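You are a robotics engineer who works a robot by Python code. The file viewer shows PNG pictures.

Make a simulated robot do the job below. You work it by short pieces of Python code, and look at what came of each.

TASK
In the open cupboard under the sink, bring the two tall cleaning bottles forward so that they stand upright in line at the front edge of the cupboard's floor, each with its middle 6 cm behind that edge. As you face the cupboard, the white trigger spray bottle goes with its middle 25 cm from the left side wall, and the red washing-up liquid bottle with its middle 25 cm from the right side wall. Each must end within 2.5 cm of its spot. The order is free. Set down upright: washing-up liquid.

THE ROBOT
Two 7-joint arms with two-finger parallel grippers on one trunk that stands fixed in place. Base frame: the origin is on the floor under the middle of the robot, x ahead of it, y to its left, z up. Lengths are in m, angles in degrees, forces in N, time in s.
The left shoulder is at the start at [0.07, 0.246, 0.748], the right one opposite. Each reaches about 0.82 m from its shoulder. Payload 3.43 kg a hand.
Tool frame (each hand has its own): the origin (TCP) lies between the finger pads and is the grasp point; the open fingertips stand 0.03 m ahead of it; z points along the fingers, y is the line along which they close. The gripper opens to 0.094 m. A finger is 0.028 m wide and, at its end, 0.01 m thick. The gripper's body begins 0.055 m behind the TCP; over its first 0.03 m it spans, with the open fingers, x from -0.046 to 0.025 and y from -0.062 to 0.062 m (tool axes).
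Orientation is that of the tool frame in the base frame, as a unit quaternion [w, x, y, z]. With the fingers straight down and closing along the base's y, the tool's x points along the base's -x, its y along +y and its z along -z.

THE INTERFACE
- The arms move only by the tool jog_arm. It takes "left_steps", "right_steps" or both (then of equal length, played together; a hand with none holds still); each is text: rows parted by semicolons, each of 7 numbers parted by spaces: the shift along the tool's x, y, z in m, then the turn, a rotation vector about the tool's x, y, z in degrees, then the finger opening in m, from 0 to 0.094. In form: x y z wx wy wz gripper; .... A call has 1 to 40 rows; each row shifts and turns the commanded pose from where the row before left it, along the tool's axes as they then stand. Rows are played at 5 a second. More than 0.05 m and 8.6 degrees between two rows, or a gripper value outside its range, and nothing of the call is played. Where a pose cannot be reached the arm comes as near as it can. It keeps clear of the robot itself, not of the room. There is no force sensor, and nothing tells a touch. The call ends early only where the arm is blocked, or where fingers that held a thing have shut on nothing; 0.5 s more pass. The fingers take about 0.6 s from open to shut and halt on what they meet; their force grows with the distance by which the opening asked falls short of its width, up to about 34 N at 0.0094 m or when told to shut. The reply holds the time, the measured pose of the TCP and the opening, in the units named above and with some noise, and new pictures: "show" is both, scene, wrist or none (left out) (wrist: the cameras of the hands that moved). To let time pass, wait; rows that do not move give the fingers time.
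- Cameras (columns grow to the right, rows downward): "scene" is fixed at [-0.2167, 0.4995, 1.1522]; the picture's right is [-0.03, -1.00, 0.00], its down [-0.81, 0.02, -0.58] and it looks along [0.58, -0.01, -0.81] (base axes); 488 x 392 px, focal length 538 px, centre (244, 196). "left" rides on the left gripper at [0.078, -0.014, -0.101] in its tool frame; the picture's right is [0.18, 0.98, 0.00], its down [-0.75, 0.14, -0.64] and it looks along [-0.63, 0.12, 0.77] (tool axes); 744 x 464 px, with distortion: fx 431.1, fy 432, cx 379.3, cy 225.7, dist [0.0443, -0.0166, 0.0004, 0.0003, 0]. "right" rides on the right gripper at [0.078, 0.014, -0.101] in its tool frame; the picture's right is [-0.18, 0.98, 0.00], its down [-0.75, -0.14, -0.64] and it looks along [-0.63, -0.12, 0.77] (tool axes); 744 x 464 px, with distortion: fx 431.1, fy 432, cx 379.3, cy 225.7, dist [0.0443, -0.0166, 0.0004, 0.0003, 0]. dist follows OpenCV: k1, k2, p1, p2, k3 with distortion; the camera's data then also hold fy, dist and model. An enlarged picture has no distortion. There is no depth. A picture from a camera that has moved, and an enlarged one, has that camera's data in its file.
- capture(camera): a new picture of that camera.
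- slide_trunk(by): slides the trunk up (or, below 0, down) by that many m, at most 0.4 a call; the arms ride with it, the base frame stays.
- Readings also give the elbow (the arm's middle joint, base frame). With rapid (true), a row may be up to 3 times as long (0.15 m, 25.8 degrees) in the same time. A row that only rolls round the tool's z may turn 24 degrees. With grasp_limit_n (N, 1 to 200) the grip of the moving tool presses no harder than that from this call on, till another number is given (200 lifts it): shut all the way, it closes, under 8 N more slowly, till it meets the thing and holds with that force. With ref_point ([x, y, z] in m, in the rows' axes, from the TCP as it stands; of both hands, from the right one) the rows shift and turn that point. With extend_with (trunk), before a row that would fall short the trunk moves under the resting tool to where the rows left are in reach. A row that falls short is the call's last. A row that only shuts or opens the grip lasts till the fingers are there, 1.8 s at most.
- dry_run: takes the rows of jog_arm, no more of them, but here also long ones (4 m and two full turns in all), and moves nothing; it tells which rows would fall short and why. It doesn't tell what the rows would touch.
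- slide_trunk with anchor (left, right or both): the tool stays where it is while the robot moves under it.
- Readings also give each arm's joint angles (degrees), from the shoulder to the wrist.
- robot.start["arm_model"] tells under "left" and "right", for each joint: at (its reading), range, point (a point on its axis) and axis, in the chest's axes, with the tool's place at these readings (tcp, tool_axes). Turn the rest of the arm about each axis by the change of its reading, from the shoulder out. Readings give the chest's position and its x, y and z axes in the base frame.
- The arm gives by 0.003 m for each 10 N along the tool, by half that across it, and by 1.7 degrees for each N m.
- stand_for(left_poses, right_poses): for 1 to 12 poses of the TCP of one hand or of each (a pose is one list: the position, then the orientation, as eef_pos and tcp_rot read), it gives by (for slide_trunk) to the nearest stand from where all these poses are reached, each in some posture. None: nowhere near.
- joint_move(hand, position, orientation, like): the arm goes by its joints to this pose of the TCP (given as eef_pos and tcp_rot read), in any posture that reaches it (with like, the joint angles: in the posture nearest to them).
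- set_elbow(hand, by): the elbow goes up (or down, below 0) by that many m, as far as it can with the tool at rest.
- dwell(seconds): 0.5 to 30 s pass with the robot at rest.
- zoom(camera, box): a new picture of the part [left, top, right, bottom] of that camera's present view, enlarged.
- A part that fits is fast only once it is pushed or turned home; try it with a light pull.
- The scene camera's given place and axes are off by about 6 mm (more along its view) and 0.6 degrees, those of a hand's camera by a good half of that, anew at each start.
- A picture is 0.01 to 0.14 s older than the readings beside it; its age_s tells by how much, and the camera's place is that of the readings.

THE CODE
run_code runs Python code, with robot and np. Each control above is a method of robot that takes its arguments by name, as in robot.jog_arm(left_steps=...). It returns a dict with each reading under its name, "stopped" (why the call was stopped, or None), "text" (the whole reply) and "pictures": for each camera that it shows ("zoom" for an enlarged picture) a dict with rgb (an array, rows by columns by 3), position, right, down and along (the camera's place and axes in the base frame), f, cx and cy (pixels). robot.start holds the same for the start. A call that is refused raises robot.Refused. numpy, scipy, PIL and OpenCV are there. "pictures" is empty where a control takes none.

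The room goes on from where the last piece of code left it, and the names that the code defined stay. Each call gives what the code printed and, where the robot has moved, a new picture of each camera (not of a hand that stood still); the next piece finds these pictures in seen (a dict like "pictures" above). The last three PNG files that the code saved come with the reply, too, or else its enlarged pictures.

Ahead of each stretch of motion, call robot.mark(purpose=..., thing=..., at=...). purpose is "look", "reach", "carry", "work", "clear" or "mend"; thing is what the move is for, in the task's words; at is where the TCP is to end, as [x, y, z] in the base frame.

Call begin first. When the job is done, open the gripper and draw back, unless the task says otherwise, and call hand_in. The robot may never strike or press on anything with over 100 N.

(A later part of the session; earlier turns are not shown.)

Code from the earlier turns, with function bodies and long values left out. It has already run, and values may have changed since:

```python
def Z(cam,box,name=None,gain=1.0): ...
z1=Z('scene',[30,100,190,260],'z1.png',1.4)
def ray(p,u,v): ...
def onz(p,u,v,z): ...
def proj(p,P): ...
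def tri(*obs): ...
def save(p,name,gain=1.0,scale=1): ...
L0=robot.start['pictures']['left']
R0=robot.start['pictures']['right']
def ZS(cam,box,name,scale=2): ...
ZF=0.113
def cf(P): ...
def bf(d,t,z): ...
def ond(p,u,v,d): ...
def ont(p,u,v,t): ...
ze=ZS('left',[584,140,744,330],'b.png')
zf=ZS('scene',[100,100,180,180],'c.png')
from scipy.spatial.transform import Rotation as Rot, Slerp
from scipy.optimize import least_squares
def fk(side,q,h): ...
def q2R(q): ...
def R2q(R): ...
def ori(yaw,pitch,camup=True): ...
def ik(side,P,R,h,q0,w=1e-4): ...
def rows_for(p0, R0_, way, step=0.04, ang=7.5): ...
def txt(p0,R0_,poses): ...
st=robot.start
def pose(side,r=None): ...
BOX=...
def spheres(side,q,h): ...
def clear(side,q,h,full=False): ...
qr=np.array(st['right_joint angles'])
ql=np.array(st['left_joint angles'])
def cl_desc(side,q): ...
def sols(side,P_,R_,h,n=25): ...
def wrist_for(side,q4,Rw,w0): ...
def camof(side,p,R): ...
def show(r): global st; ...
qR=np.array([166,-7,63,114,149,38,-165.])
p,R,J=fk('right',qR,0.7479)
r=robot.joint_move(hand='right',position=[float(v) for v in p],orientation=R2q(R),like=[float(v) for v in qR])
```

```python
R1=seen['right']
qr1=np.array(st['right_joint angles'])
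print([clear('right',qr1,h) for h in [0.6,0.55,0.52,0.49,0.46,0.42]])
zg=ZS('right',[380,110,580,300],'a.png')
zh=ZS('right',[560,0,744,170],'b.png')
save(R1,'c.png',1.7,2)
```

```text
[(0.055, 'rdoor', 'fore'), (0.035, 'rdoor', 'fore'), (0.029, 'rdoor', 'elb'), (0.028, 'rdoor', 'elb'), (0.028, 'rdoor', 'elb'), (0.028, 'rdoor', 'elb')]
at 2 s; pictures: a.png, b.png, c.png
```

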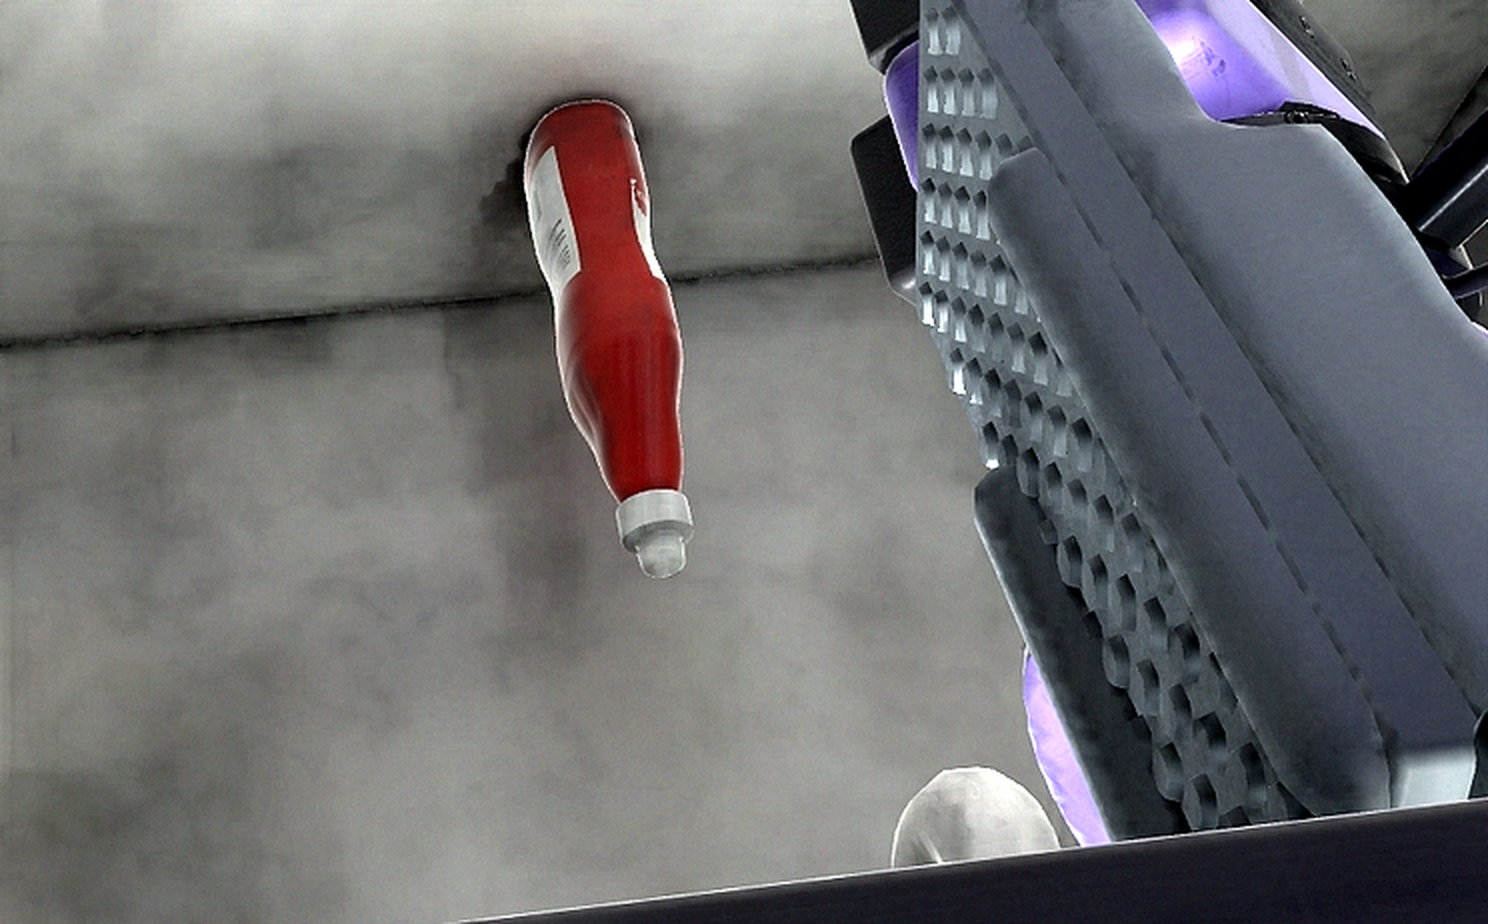

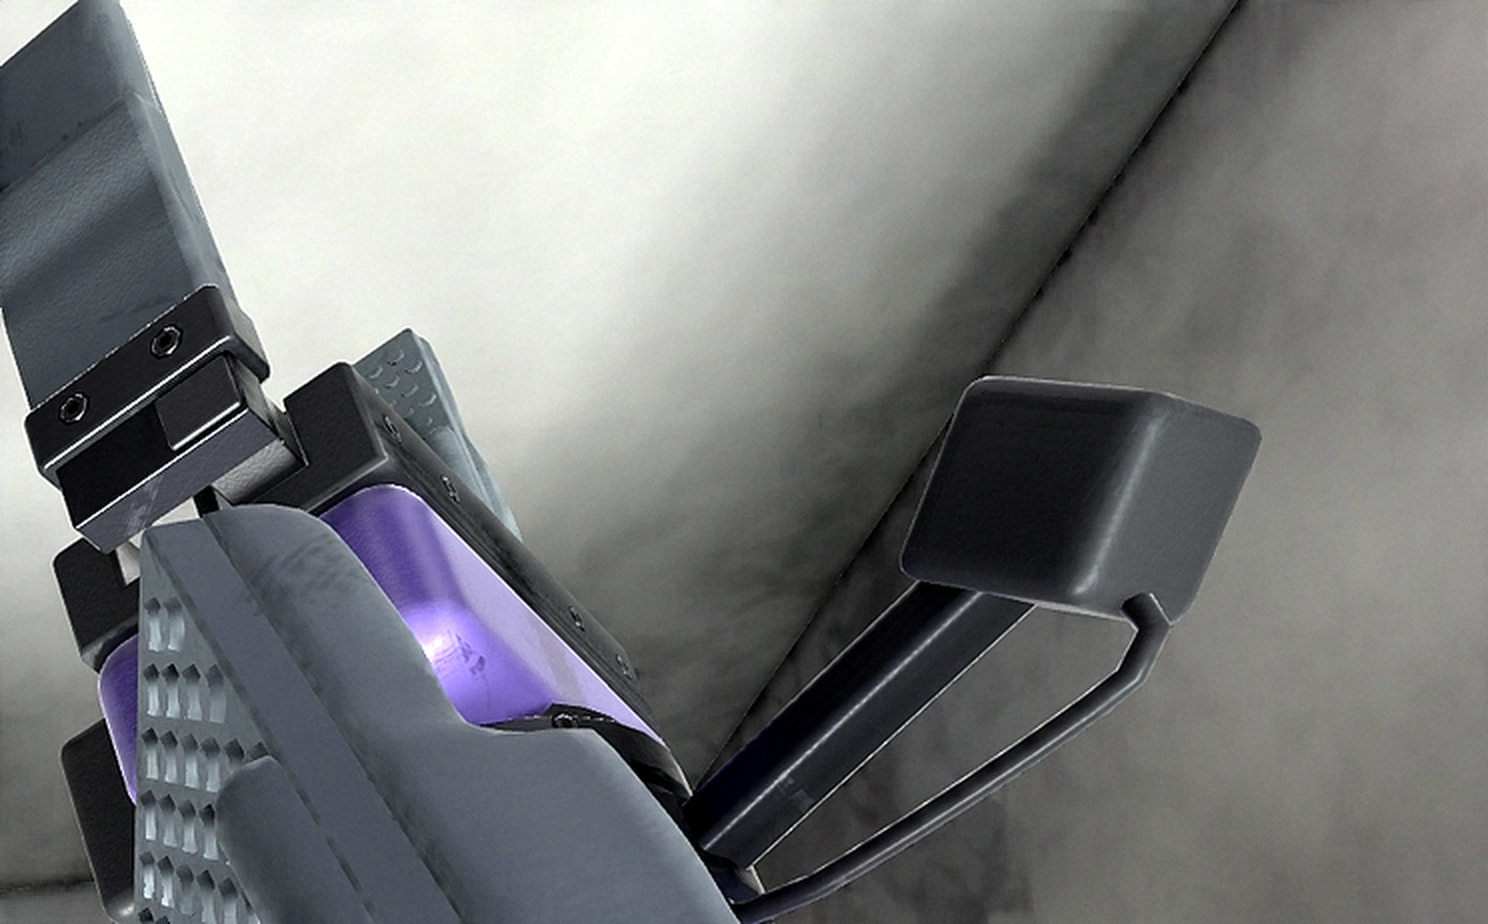

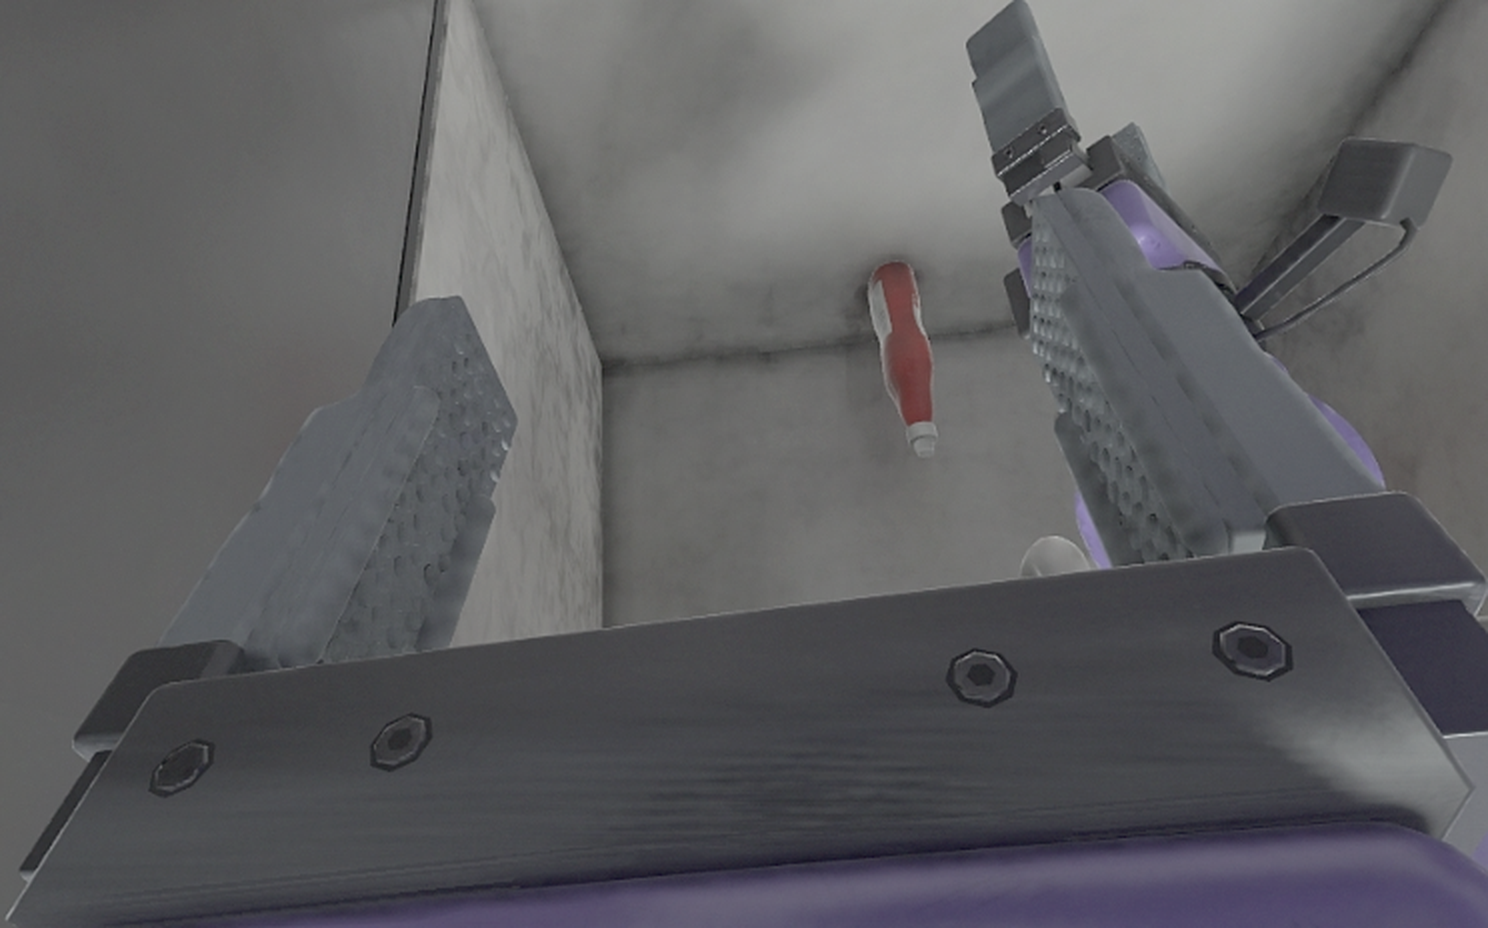

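```python
print('cam',cf(R1['position']))
print('left wall',cf(onz(zh,1240/2,0,ZF)),cf(onz(zh,705/2,778/2,ZF)))
print('right wall',cf(onz(R1,470/2,0,ZF)),cf(onz(R1,603/2,366/2,ZF)))
print('right wall front',cf(ond(R1,448/2,0,0)),cf(ond(R1,415/2,298/2,0)))
print('red near',cf(onz(zg,590/2,99/2,ZF)),cf(onz(zf,575/2,660/2,ZF)))
for d in [0.40,0.41,0.42]:print('red top',cf(ond(zg,662/2,565/2,d)),'waist',cf(ond(zg,548/2,285/2,d)),cf(ond(zg,660/2,265/2,d)))
for d in [0.2,0.25,0.3]:print('trap',cf(ond(zg,972/2,767/2,d)))
```

```text
cam [-0.3656 -0.1114  0.7383]
left wall [0.1198 0.4968 0.113 ] [0.4919 0.4978 0.113 ]
right wall [ 0.0372 -0.2868  0.113 ] [ 0.5193 -0.2852  0.113 ]
right wall front [ 0.     -0.2856  0.1686] [ 0.     -0.2847  0.4234]
red near [0.3769 0.067  0.113 ] [0.3745 0.067  0.113 ]
red top [0.4    0.0605 0.3411] waist [0.4    0.0365 0.1963] [0.4    0.0873 0.1915]
red top [0.41   0.0627 0.3359] waist [0.41   0.0384 0.1892] [0.41   0.0899 0.1844]
red top [0.42   0.065  0.3307] waist [0.42   0.0403 0.1821] [0.42   0.0925 0.1773]
trap [0.2    0.091  0.5198]
trap [0.25   0.1089 0.5005]
trap [0.3    0.1268 0.4812]
at 2 s; pictures: none, as the robot has not moved
```

```python
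BOX['trap']=([0.2,0.07,0.49],[0.52,0.15,0.7]);BOX['sink']=([0.05,-0.2,0.6],[0.45,0.4,0.8])
for h in [0.46,0.49,0.51]:
    print(h)
    for name,c,yaw,pit in [('red',(0.405,0.062,0.23),42,20),('redput',(0.055,-0.035,0.23),35,20),('redback',(-0.025,-0.02,0.26),35,20),('white',(0.33,0.275,0.235),50,20),('whiteput',(0.05,0.247,0.235),45,20),('whiteback',(-0.04,0.247,0.26),45,20)]:
        out=[]
        for q0 in [[130,20,-30,120,-20,90,-10]]:
            q,e=ik('left',bf(*c),ori(yaw,pit,False),h,np.array(q0,float))
            print('  ',name,q.round(0),round(e,4),cf(fk('left',q,h)[2][3]),clear('left',q,h))
```

```text
0.46
   red [101.  35. -17.  47.  -0.  20.   2.] 0.0 [-0.0563  0.0797  0.4756] (0.042, 'floor', 'cam')
   redput [132.  10. -10. 133.  -4.  84. -23.] 0.0 [-0.142   0.0013  0.6301] (0.074, 'floor', 'cam')
   redback [134.  -4.  -5. 143.   6.  90. -16.] 0.0293 [-0.1927 -0.0498  0.6377] (0.108, 'floor', 'finger')
   white [124.  49. -36.  73. -28.  39.  11.] 0.0 [-0.0674  0.1725  0.5388] (0.047, 'floor', 'cam')
   whiteput [124.  26. -54. 135. -48. 103.  -2.] 0.0 [-0.0855  0.0757  0.5856] (0.076, 'sink', 'upper')
   whiteback [ 75.   1. -53. 143. -33. 134.  26.] 0.0337 [-0.1279 -0.0484  0.369 ] (0.106, 'floor', 'finger')
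0.49
   red [ 93.  35. -14.  41.   1.  20.   3.] 0.0 [-0.0563  0.0796  0.4757] (0.042, 'floor', 'cam')
   redput [125.  10.  -9. 129.  -5.  88. -22.] 0.0 [-0.1285 -0.0122  0.6306] (0.069, 'counter', 'upper')
   redback [128.   1.  -4. 143.  -1.  98. -20.] 0.0111 [-0.1653 -0.0436  0.6472] (0.089, 'counter', 'upper')
   white [116.  50. -31.  69. -27.  41.  11.] 0.0 [-0.0612  0.1713  0.5439] (0.047, 'floor', 'cam')
   whiteput [118.  29. -48. 132. -46. 106.  -5.] 0.0 [-0.0723  0.0815  0.5867] (0.063, 'sink', 'upper')
   whiteback [ 86.   9. -46. 143. -40. 135.  10.] 0.0158 [-0.0984 -0.0271  0.4499] (0.116, 'floor', 'finger')
0.51
   red [ 88.  35. -12.  36.   3.  20.   3.] 0.0 [-0.0582  0.0807  0.4726] (0.042, 'floor', 'cam')
   redput [121.  10.  -9. 127.  -6.  90. -22.] 0.0 [-0.1215 -0.0201  0.6304] (0.065, 'counter', 'upper')
   redback [125.   5.  -4. 143.  -5. 103. -23.] 0.0 [-0.1467 -0.0351  0.6532] (0.07, 'counter', 'upper')
   white [111.  51. -28.  67. -26.  41.  11.] 0.0 [-0.0581  0.1695  0.5459] (0.047, 'floor', 'cam')
   whiteput [114.  31. -45. 129. -44. 107.  -6.] 0.0 [-0.0657  0.0849  0.5873] (0.056, 'sink', 'upper')
   whiteback [ 95.  18. -43. 143. -48. 136.  -4.] 0.0029 [-0.0766  0.0085  0.5102] (0.095, 'sink', 'upper')
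at 2 s; pictures: none, as the robot has not moved
```

```python
def L(v):return [float(x) for x in v]
Pe=bf(0.06,0.062,0.545);Re=ori(44,22,False)
qL,e=ik('left',Pe,Re,0.7471,np.array([143,14,-24,140,-6,79,-19.]))
print(qL,e)
robot.mark(purpose='reach',thing='red washing-up liquid bottle',at=L(bf(0.405,0.062,0.23)))
r=robot.joint_move(hand='left',position=L(Pe),orientation=R2q(Re),like=L(qL))
show(r)
print([clear('left',np.array(r['left_joint angles']),h) for h in np.linspace(0.72,0.5,6)])
```

```text
[142.292   14.5435 -24.5022 140.6952  -8.3721  79.7012 -18.1446] 4.713864420610745e-07
stopped None
time: 4.1
left_eef_pos: [0.3998, 0.4878, 0.5449]
left_tcp_rot: [0.517, -0.311, 0.769, 0.208]
left_grip_width: 0.094
left_joint angles: [142.9, 15.4, -24.6, 140.8, -8.7, 79.6, -18.9]
left_elbow: [0.2569, 0.3336, 0.9493]
right_eef_pos: [0.2983, 0.143, 0.6722]
right_tcp_rot: [0.165, -0.431, 0.882, 0.095]
right_grip_width: 0.094
right_joint angles: [158.4, -3.4, 66.7, 113.8, 133.0, 42.6, -155.4]
right_elbow: [0.1881, -0.2003, 1.0115]
trunk travel left (down, up): [-0.328, 0.512]
chest position: [0.0003, 0.0008, 0.7474]
chest axes: [[1.0, 0.0, -0.0001], [0.0, 1.0, -0.0002], [0.0001, 0.0002, 1.0]]
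left cf [0.0606 0.0622 0.5449] elbow [-0.1495  0.0542  0.9493] (0.022, 'sink', 'body')
right cf [-0.255  -0.1098  0.6722] elbow [-0.5756 -0.2746  1.0115] (0.097, 'rdoor', 'body')
[(0.03, 'counter', 'elb'), (0.028, 'counter', 'elb'), (0.028, 'counter', 'elb'), (0.035, 'counter', 'elb'), (0.048, 'counter', 'elb'), (0.054, 'counter', 'upper')]
at 4 s; pictures: scene, left
```

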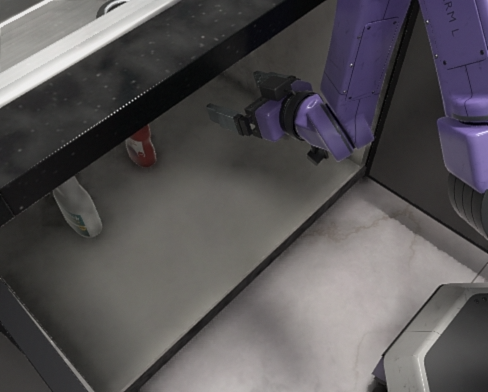

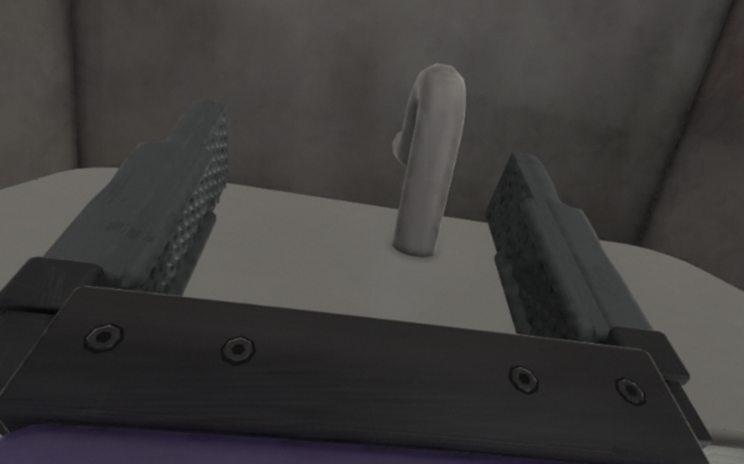

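```python
L1=seen['left'];S1=seen['scene']
R2=robot.capture(camera='right')['pictures']['right']
print('trap',cf(tri((L1,440,65),(zg,972/2,767/2))[0]))
r=robot.slide_trunk(by=-0.24)
show(r)
save(R2,'a.png',1.7,2)
```

```text
trap [0.2748 0.1133 0.4886]
stopped None
time: 7.5
left_eef_pos: [0.3998, 0.4877, 0.3052]
left_tcp_rot: [0.518, -0.312, 0.769, 0.209]
left_grip_width: 0.094
left_joint angles: [143.0, 15.5, -24.6, 140.7, -8.6, 79.6, -19.0]
left_elbow: [0.2578, 0.3329, 0.7121]
right_eef_pos: [0.2974, 0.1424, 0.4331]
right_tcp_rot: [0.166, -0.431, 0.882, 0.096]
right_grip_width: 0.094
right_joint angles: [158.4, -3.3, 66.7, 113.7, 132.9, 42.6, -155.4]
right_elbow: [0.1896, -0.1977, 0.7732]
trunk travel left (down, up): [-0.088, 0.752]
chest position: [-0.0001, 0.0001, 0.5076]
chest axes: [[1.0, 0.0, -0.0001], [0.0, 1.0, -0.0002], [0.0001, 0.0002, 1.0]]
left cf [0.0606 0.0622 0.3052] elbow [-0.1493  0.0531  0.7121] (0.053, 'counter', 'upper')
right cf [-0.256  -0.1096  0.4331] elbow [-0.5727 -0.2739  0.7732] (0.028, 'rdoor', 'elb')
at 8 s; pictures: scene, right, left, a.png
```

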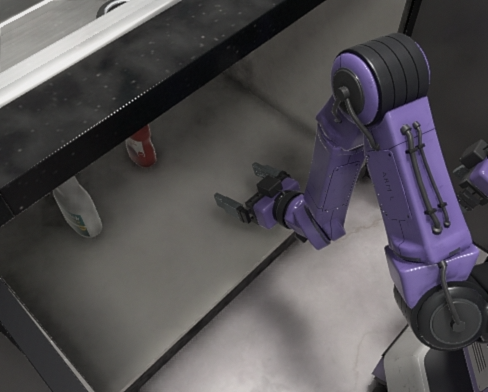

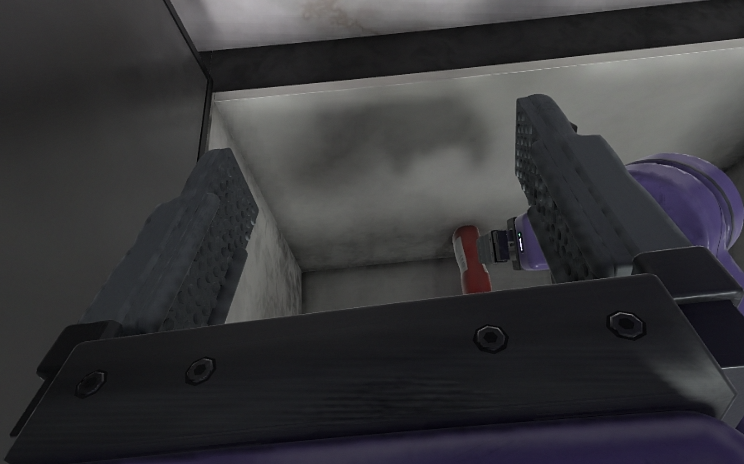

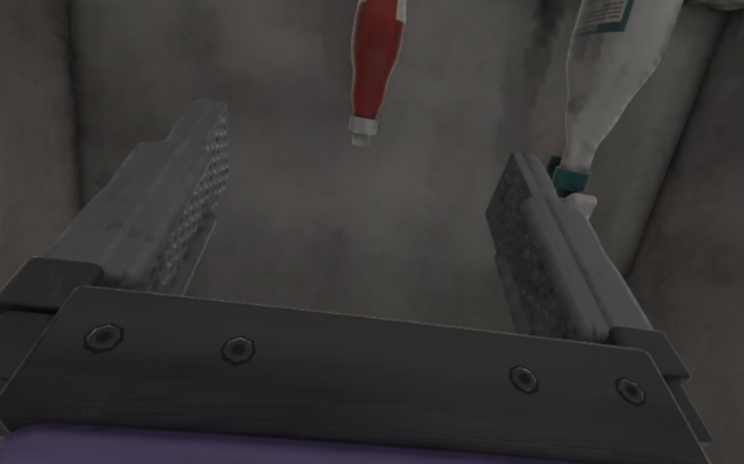

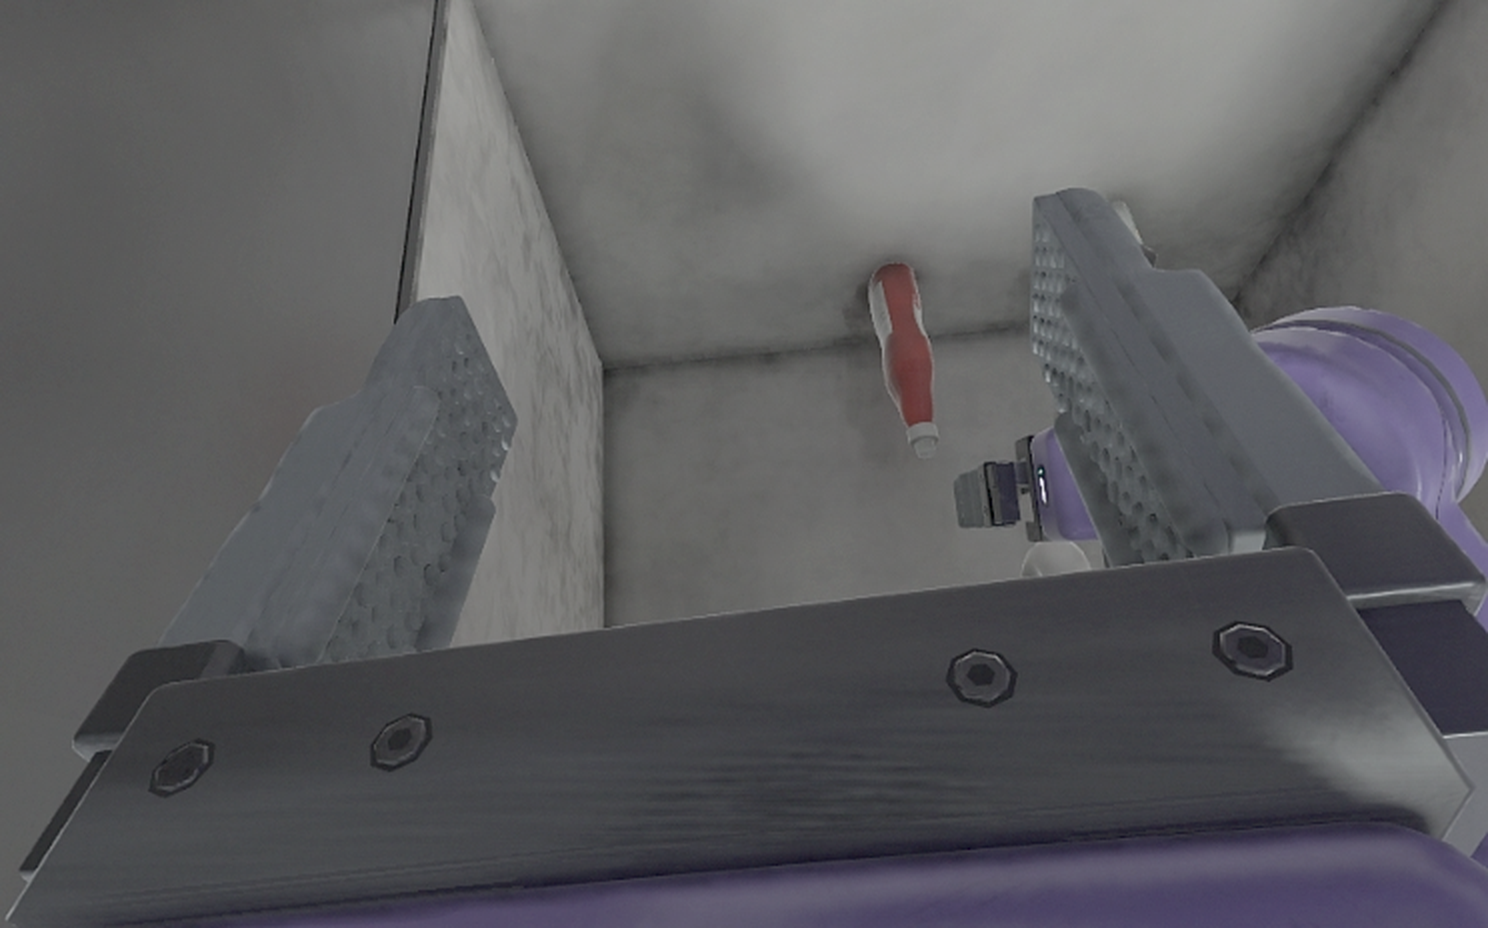

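```python
L3=seen['left'];R3=seen['right'];S3=seen['scene']
zi=ZS('left',[280,0,480,160],'a.png')
zj=ZS('left',[500,0,744,240],'b.png')
zk=ZS('right',[420,205,540,305],'c.png')
print('edge',cf(onz(R3,215,100,ZF)),cf(onz(R3,743,47,ZF)))
print('door',cf(onz(R3,163,0,0.1)),cf(onz(R3,207,80,0.1)))
```

```text
edge [-0.0019 -0.2824  0.113 ] [0.0029 0.3311 0.113 ]
door [-0.1158 -0.288   0.1   ] [-0.02   -0.2856  0.1   ]
at 8 s; pictures: a.png, b.png, c.png
```

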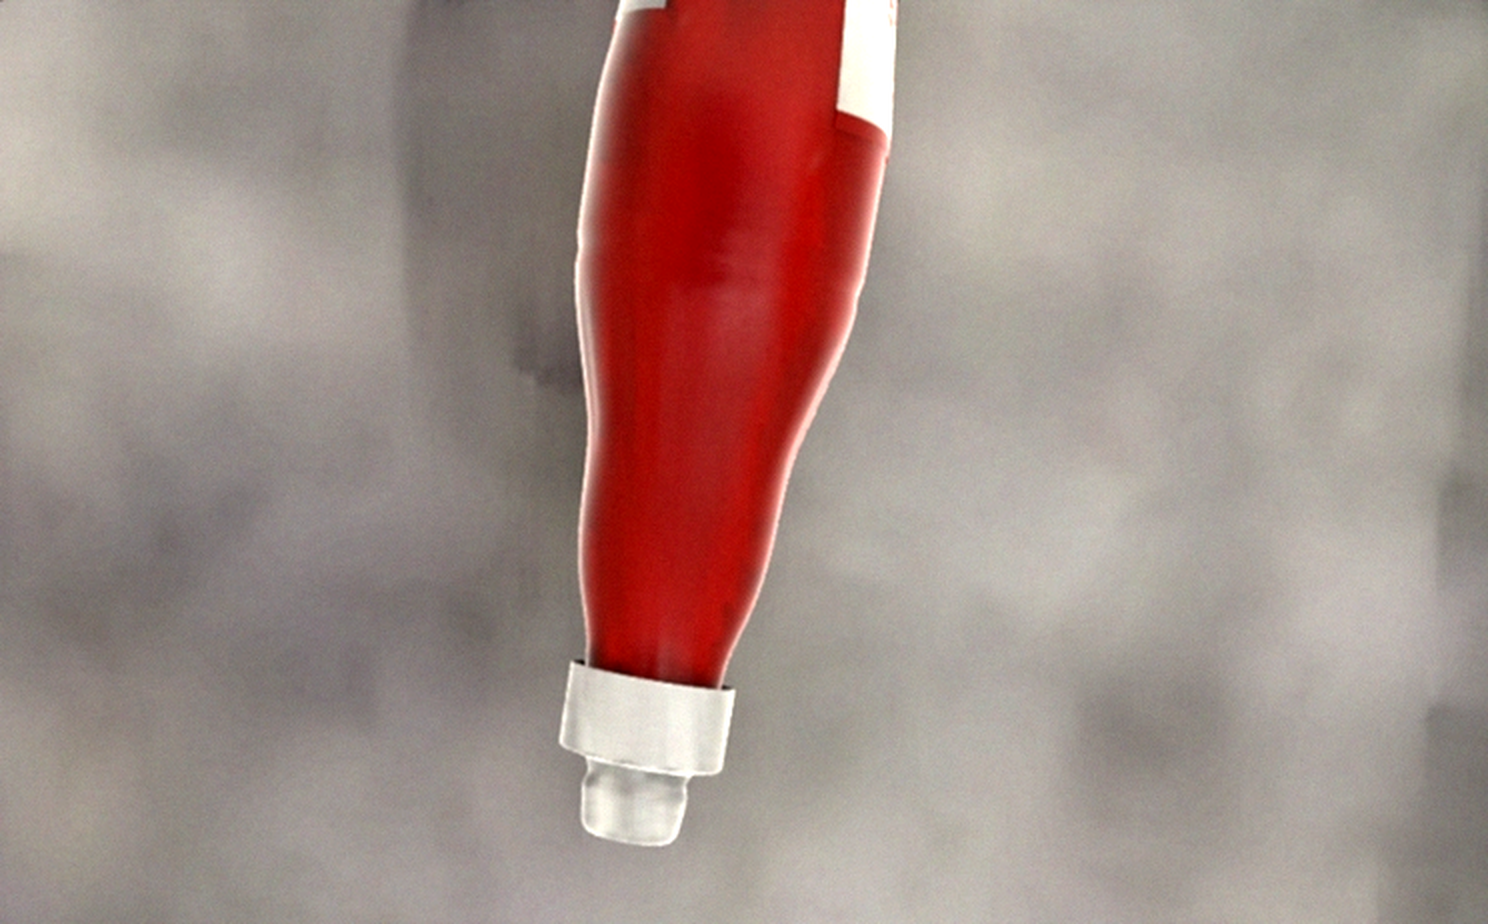

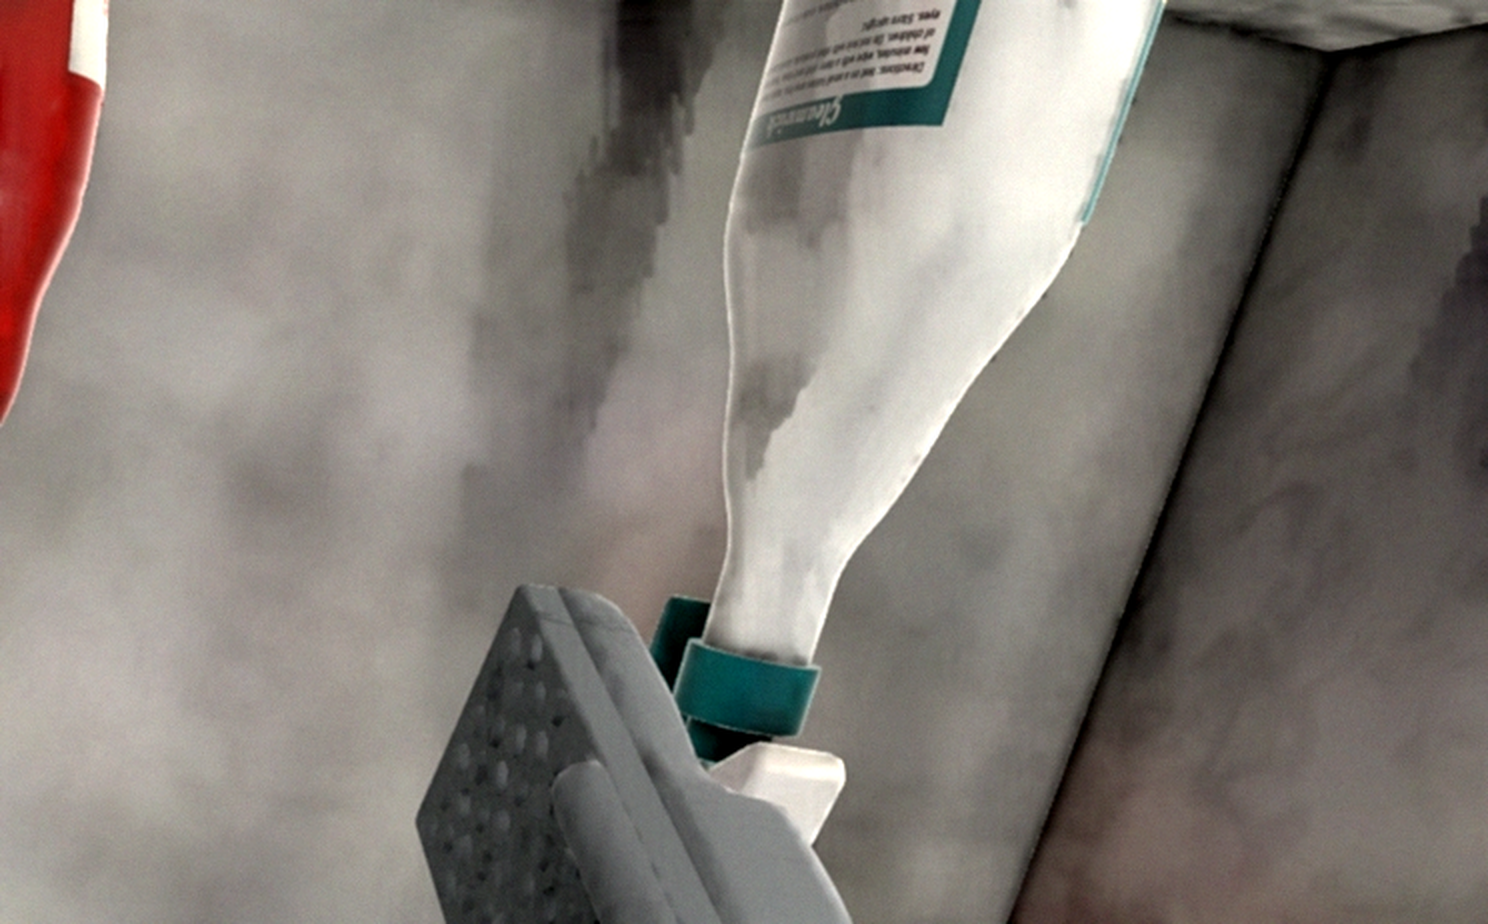

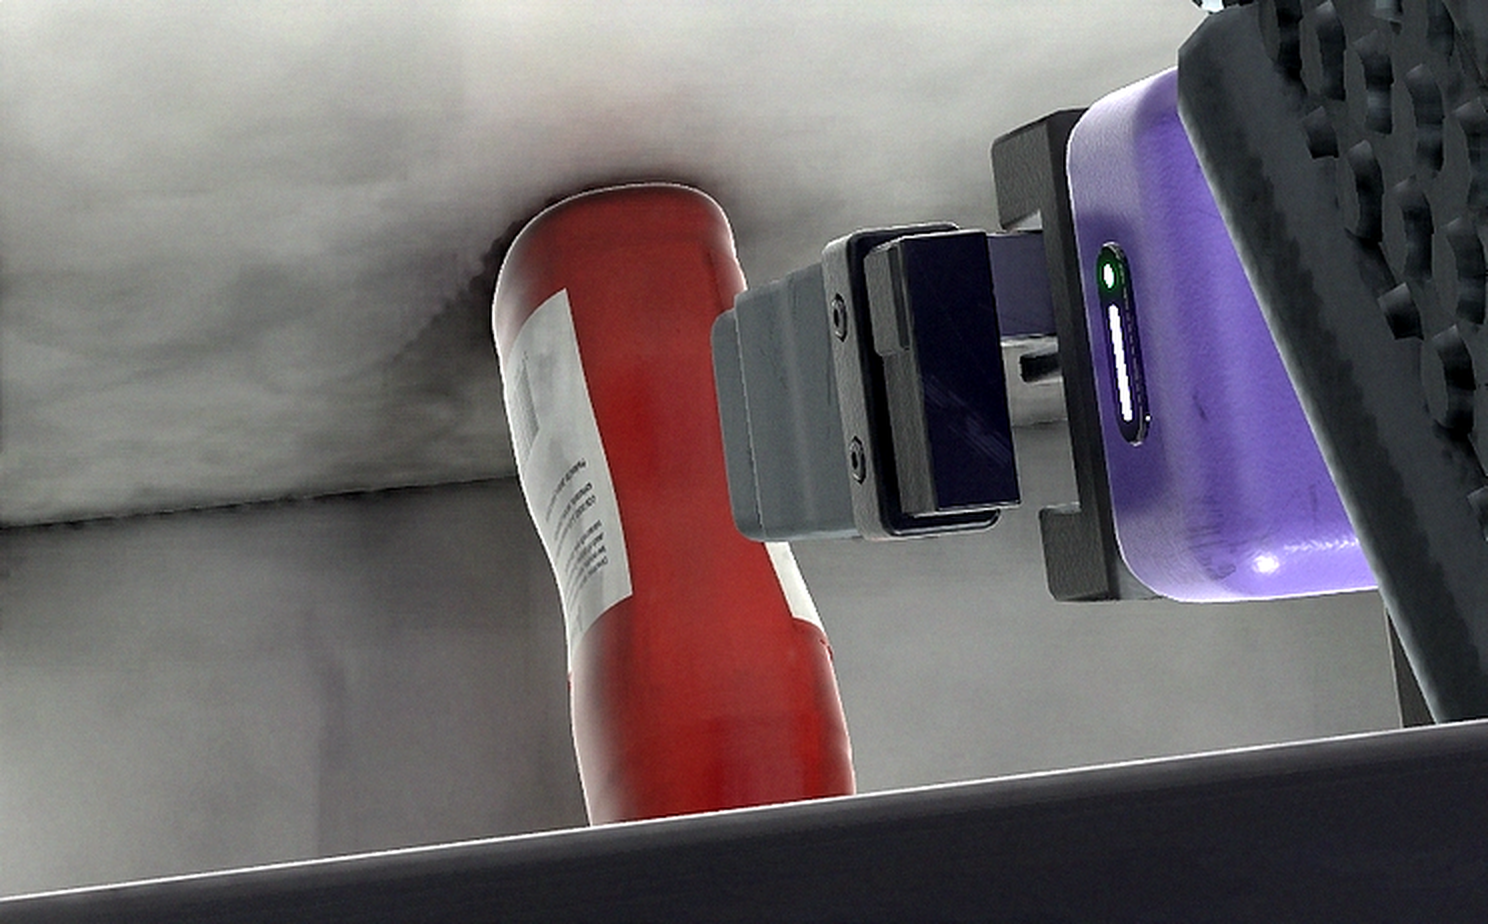

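```python
def TR(*o):
    X,e=tri(*[(p,u/2,v/2) for p,u,v in o]);return cf(X),np.round(e,4)
print('cap centre',TR((zi,647,716),(zg,655,520)))
print('top',TR((zi,630,838),(zg,662,563)))
print('back label top near',TR((zi,666,7),(zg,580,268),(zk,633,595)))
print('back label bottom near',TR((zg,553,146),(zk,566,289)))
print('front label top near',TR((zi,837,110),(zg,653,275),(zk,793,617)),TR((zi,837,110),(zg,653,275),(zf,503,408)))
for a,b in [((617,0),(897,20)),((590,130),(886,165)),((575,270),(860,300)),((587,420),(797,450)),((580,560),(765,585))]:
    A=cf(ond(zi,a[0]/2,a[1]/2,0.41));B=cf(ond(zi,b[0]/2,b[1]/2,0.41));print((A+B)/2,B[1]-A[1])
print('back left corner',cf(ond(zj,1328/2,52/2,0.52)),cf(onz(zj,1328/2,52/2,ZF)))
print('white')
for d in [0.34,0.35]:
  print('collar',cf(ond(zj,746/2,688/2,d)))
  print(cf(ond(zj,740/2,165/2,d)),cf(ond(zj,1085/2,225/2,d)))
print('white back label top near', TR((zj,943,123),(ze,1484,428)))
print('white near',cf(onz(ze,1340/2,148/2,ZF)),cf(onz(z1,205,336,ZF)))
```

```text
cap centre (array([0.4153, 0.0646, 0.3114]), array([0.0003, 0.0003]))
top (array([0.4133, 0.0642, 0.3334]), array([0.0006, 0.0006]))
back label top near (array([0.3852, 0.0487, 0.1996]), array([0.0003, 0.0002, 0.0004]))
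back label bottom near (array([0.3865, 0.0483, 0.1299]), array([0., 0.]))
front label top near (array([0.3812, 0.0782, 0.2098]), array([0.0003, 0.0003, 0.0001])) (array([0.3723, 0.0754, 0.2138]), array([0.0035, 0.0022, 0.0033]))
[0.41   0.0637 0.1929] 0.047043555822142064
[0.41   0.0643 0.2144] 0.050859412300962685
[0.41   0.0645 0.2366] 0.04961608185618081
[0.41   0.0642 0.2616] 0.037393840081023595
[0.41   0.0647 0.2852] 0.03342363456591858
back left corner [0.52   0.4919 0.1102] [0.5099 0.4842 0.113 ]
white
collar [0.34   0.2675 0.3226]
[0.34   0.2288 0.2072] [0.34   0.313  0.2051]
collar [0.35   0.273  0.3239]
[0.35   0.2332 0.2056] [0.35   0.3195 0.2034]
white back label top near (array([0.3083, 0.2564, 0.1963]), array([0.0016, 0.0016]))
white near [0.3024 0.2775 0.113 ] [0.3107 0.2831 0.113 ]
at 8 s; pictures: none, as the robot has not moved
```

```python
from scipy.interpolate import PchipInterpolator
cmd=[Pe.copy(),Re.copy()]
def mk(keys):
    # keys: (row index, d,t,z,yaw,pitch,grip); smooth monotone interpolation
    K=np.array(keys,float);f=PchipInterpolator(K[:,0],K[:,1:],axis=0)
    return [(bf(*v[:3]),ori(v[3],v[4],False),float(np.clip(v[5],0,0.094))) for v in f(np.arange(1,K[-1,0]+1))]
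def dry(poses):
    print(robot.dry_run(left_steps=txt(cmd[0],cmd[1],poses))['text'])
def sim(poses):
    q=np.array(st['left_joint angles']);h=st['chest position'][2]
    for P_,R_,g in poses:
        q,e=ik('left',P_,R_,h,q);print(cf(P_),q.round(0),round(e,4),clear('left',q,h))
def go(poses,**k):
    r=robot.jog_arm(left_steps=txt(cmd[0],cmd[1],poses),**k)
    cmd[0],cmd[1]=poses[-1][0],poses[-1][1];show(r)
    p,R=pose('left',r);print('err',cf(p)-cf(cmd[0]),np.degrees(Rot.from_matrix(cmd[1].T@R).as_rotvec()))
    return r
ps=mk([(0,0.06,0.062,0.545-0.24,44,22,0.094),(1,0.085,0.062,0.298,44,22,0.094),(7,0.33,0.0643,0.232,45,20,0.094),(10,0.40,0.0643,0.223,45,20,0.094),(11,0.41,0.0643,0.222,45,20,0.094)])
cmd[0]=bf(0.06,0.062,0.305)
d=robot.dry_run(left_steps=txt(cmd[0],cmd[1],ps));print(d['text'])
if 'row' not in d['text'].split(':',1)[-1] or 'no row' in d['text']:
    robot.mark(purpose='reach',thing='red washing-up liquid bottle',at=L(ps[-1][0]))
    r=go(ps)
```

```text
every row is in reach
at 8 s; pictures: scene
```

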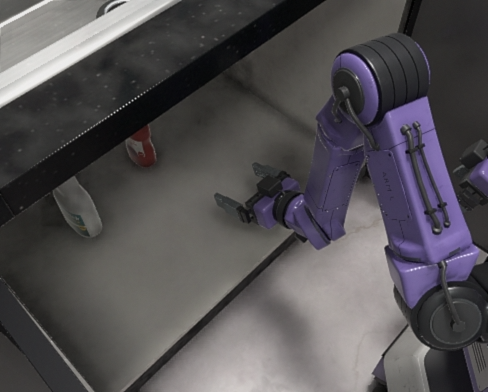

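```python
robot.mark(purpose='reach',thing='red washing-up liquid bottle',at=L(ps[-1][0]))
r=go(ps)
```

```text
stopped None
time: 10.3
left_eef_pos: [0.644, 0.7364, 0.2228]
left_tcp_rot: [0.531, -0.313, 0.757, 0.219]
left_grip_width: 0.094
left_joint angles: [84.2, 36.5, -4.6, 30.7, 17.0, 17.8, -14.6]
left_elbow: [0.2982, 0.4218, 0.4545]
right_eef_pos: [0.2971, 0.1431, 0.4312]
right_tcp_rot: [0.165, -0.432, 0.882, 0.096]
right_grip_width: 0.094
right_joint angles: [158.2, -3.5, 66.7, 113.8, 132.7, 42.5, -155.1]
right_elbow: [0.1896, -0.1977, 0.7732]
left joints allow a turn about the tool's z of: [360.0, -280.0]
trunk travel left (down, up): [-0.088, 0.752]
chest position: [-0.0001, 0.0001, 0.508]
chest axes: [[1.0, 0.0, -0.0001], [0.0, 1.0, -0.0002], [0.0001, 0.0002, 1.0]]
left cf [0.4091 0.0653 0.2228] elbow [-0.0579  0.0874  0.4545] (0.035, 'floor', 'cam')
right cf [-0.2557 -0.1089  0.4312] elbow [-0.5727 -0.2739  0.7732] (0.027, 'rdoor', 'elb')
err [-0.0009  0.001   0.0008] [ 0.1161 -0.0758 -0.009 ]
at 10 s; pictures: scene, left
```

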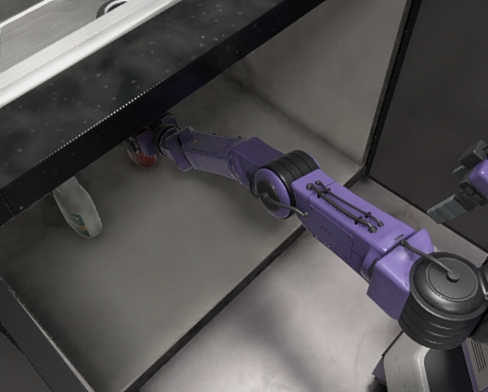

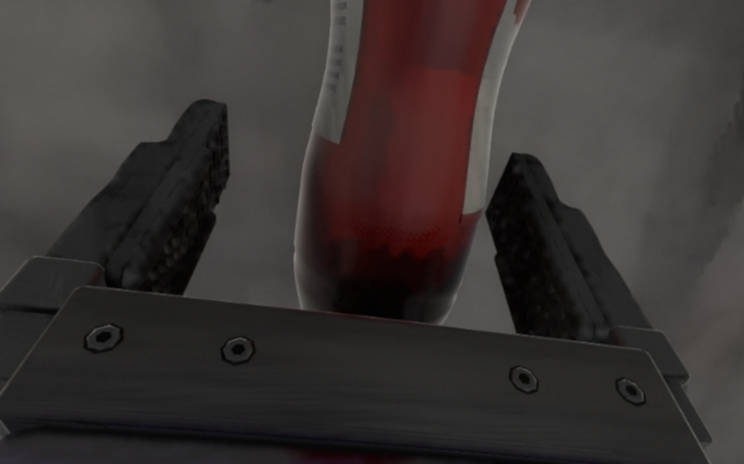

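```python
L4=seen['left']
print('back label',TR((zi,666,7),(zg,580,268),(L4,339*2,144*2)))
print('front label',TR((zi,837,110),(zg,653,275),(L4,463*2,213*2)))
for a,b in [((313,130),(492,160)),((298,215),(474,245))]:
    A=cf(ond(L4,*a,0.405));B=cf(ond(L4,*b,0.405));print((A+B)/2,B[1]-A[1])
# carry: bottle axis is 0.004 ahead of the TCP
yw=35;a=np.radians(yw-45)
tgt=np.array([0.06,-0.035])-0.004*np.array([np.cos(a),np.sin(a)])
carry=mk([(0,0.41,0.0643,0.222,45,20,0),(1,0.409,0.0643,0.230,45,20,0),(2,0.398,0.063,0.243,45,20,0),(4,0.335,0.048,0.25,44,20,0),(10,0.105,-0.021,0.25,36.5,20,0),(12,tgt[0]+0.006,tgt[1]+0.002,0.243,yw,20,0),(14,*tgt,0.23,yw,20,0)])
dry(carry);sim(carry)
```

```text
back label (array([0.3845, 0.0491, 0.1998]), array([0.0007, 0.0004, 0.001 ]))
front label (array([0.3798, 0.0787, 0.2102]), array([0.0009, 0.0007, 0.0013]))
[0.405  0.0676 0.2012] 0.04981709784302004
[0.405  0.0676 0.2262] 0.05253501029513308
every row is in reach
[0.409  0.0643 0.23  ] [ 87.  37.  -5.  33.  16.  18. -15.] 0.0 (0.042, 'floor', 'cam')
[0.398 0.063 0.243] [ 95.  37.  -7.  44.  11.  23. -15.] 0.0 (0.055, 'floor', 'cam')
[0.3711 0.0572 0.248 ] [104.  36. -11.  58.   6.  31. -16.] 0.0 (0.056, 'sink', 'elb')
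[0.335 0.048 0.25 ] [112.  34. -14.  72.   2.  40. -17.] 0.0 (0.04, 'sink', 'elb')
[0.298  0.0378 0.25  ] [116.  31. -16.  83.  -1.  47. -17.] 0.0 (0.036, 'sink', 'elb')
[0.2568 0.0255 0.25  ] [120.  28. -17.  93.  -3.  55. -18.] 0.0 (0.04, 'sink', 'elb')
[0.2142 0.0123 0.25  ] [123.  24. -17. 103.  -5.  62. -18.] 0.0 (0.048, 'counter', 'upper')
[ 0.1729 -0.0006  0.25  ] [125.  21. -17. 111.  -6.  69. -19.] 0.0 (0.044, 'counter', 'upper')
[ 0.1356 -0.0121  0.25  ] [125.  17. -15. 118.  -6.  75. -20.] 0.0 (0.045, 'counter', 'upper')
[ 0.105 -0.021  0.25 ] [126.  14. -14. 123.  -6.  79. -20.] 0.0 (0.049, 'counter', 'upper')
[ 0.0783 -0.028   0.2476] [125.  12. -12. 126.  -6.  84. -21.] 0.0 (0.054, 'counter', 'upper')
[ 0.0621 -0.0323  0.243 ] [124.  10. -10. 128.  -6.  87. -21.] 0.0 (0.059, 'counter', 'upper')
[ 0.0577 -0.0337  0.2374] [123.  10. -10. 128.  -6.  88. -21.] 0.0 (0.062, 'counter', 'upper')
[ 0.0561 -0.0343  0.23  ] [121.  10.  -9. 127.  -6.  89. -21.] 0.0 (0.066, 'counter', 'upper')
at 10 s; pictures: scene
```

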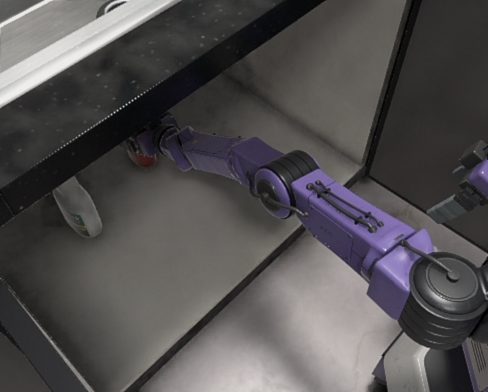

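```python
r=go([(cmd[0],cmd[1],0.0)],grasp_limit_n=24)
```

```text
stopped None
time: 12.0
left_eef_pos: [0.6442, 0.7361, 0.2228]
left_tcp_rot: [0.53, -0.312, 0.757, 0.219]
left_grip_width: 0.0538
left_joint angles: [84.1, 36.3, -4.8, 30.7, 17.5, 17.8, -14.9]
left_elbow: [0.2982, 0.4218, 0.4545]
right_eef_pos: [0.2971, 0.1431, 0.431]
right_tcp_rot: [0.165, -0.432, 0.882, 0.096]
right_grip_width: 0.094
right_joint angles: [158.2, -3.5, 66.7, 113.8, 132.7, 42.5, -155.1]
right_elbow: [0.1883, -0.2021, 0.7711]
left joints allow a turn about the tool's z of: [360.0, -280.0]
trunk travel left (down, up): [-0.088, 0.752]
chest position: [-0.0002, 0.0001, 0.508]
chest axes: [[1.0, 0.0002, 0.0], [-0.0002, 1.0, -0.0002], [0.0, 0.0002, 1.0]]
left cf [0.409  0.065  0.2228] elbow [-0.0579  0.0874  0.4545] (0.034, 'floor', 'cam')
right cf [-0.2557 -0.1089  0.431 ] elbow [-0.5768 -0.2761  0.7711] (0.027, 'rdoor', 'elb')
err [-0.001   0.0007  0.0008] [ 0.141  -0.0143  0.1029]
at 12 s; pictures: scene, left
```

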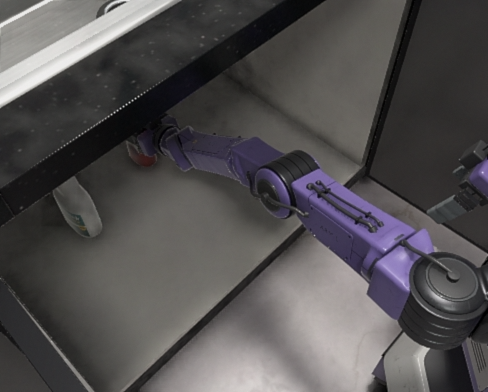

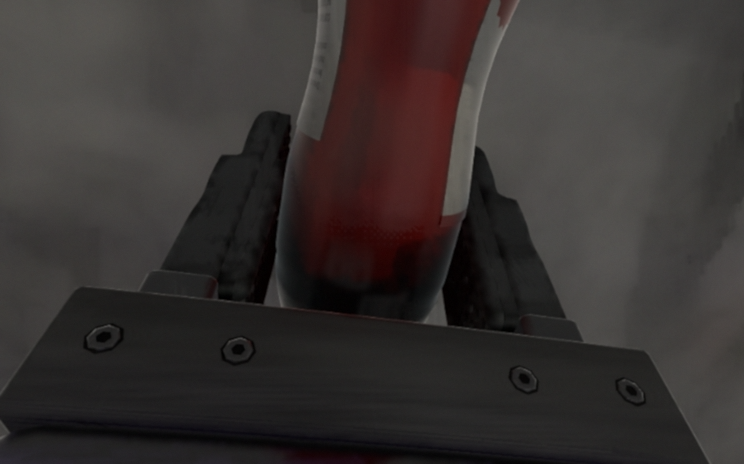

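```python
L5=seen['left']
robot.mark(purpose='carry',thing='red washing-up liquid bottle',at=L(bf(*tgt,0.222)))
r=go(carry)
```

```text
stopped None
time: 15.3
left_eef_pos: [0.465, 0.4165, 0.2292]
left_tcp_rot: [0.545, -0.247, 0.782, 0.173]
left_grip_width: 0.0534
left_joint angles: [121.6, 11.6, -8.4, 126.9, -6.7, 89.5, -23.1]
left_elbow: [0.324, 0.309, 0.6281]
right_eef_pos: [0.2973, 0.1432, 0.4308]
right_tcp_rot: [0.164, -0.432, 0.882, 0.096]
right_grip_width: 0.094
right_joint angles: [158.2, -3.5, 66.7, 113.8, 132.7, 42.5, -155.1]
right_elbow: [0.1883, -0.2021, 0.7711]
left joints allow a turn about the tool's z of: [70.0, -260.0]
trunk travel left (down, up): [-0.088, 0.752]
chest position: [0.0001, 0.0003, 0.5081]
chest axes: [[1.0, 0.0, -0.0007], [0.0, 1.0, -0.0007], [0.0007, 0.0007, 1.0]]
left cf [ 0.0563 -0.0343  0.2292] elbow [-0.1194 -0.0106  0.6281] (0.061, 'counter', 'upper')
right cf [-0.2555 -0.109   0.4308] elbow [-0.5768 -0.2761  0.7711] (0.027, 'rdoor', 'elb')
err [ 0.0003  0.     -0.0008] [-0.1314  0.2281  0.0338]
at 15 s; pictures: scene, left
```

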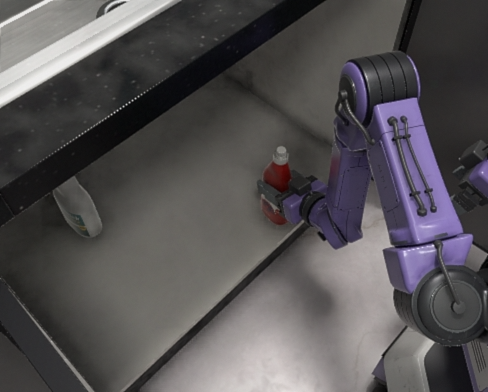

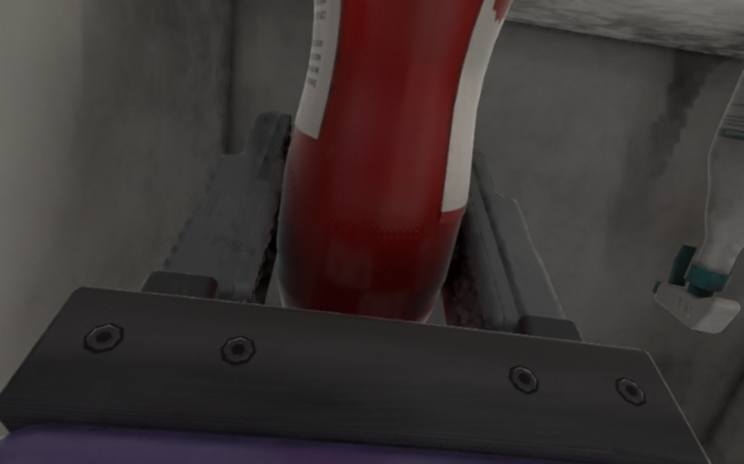

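```python
L6=seen['left']
zm=ZS('left',[620,200,744,350],'a.png')
zn=ZS('right',[380,40,620,330],'b.png')
zo=ZS('scene',[230,135,340,245],'c.png')
```

```text
at 15 s; pictures: a.png, b.png, c.png
```

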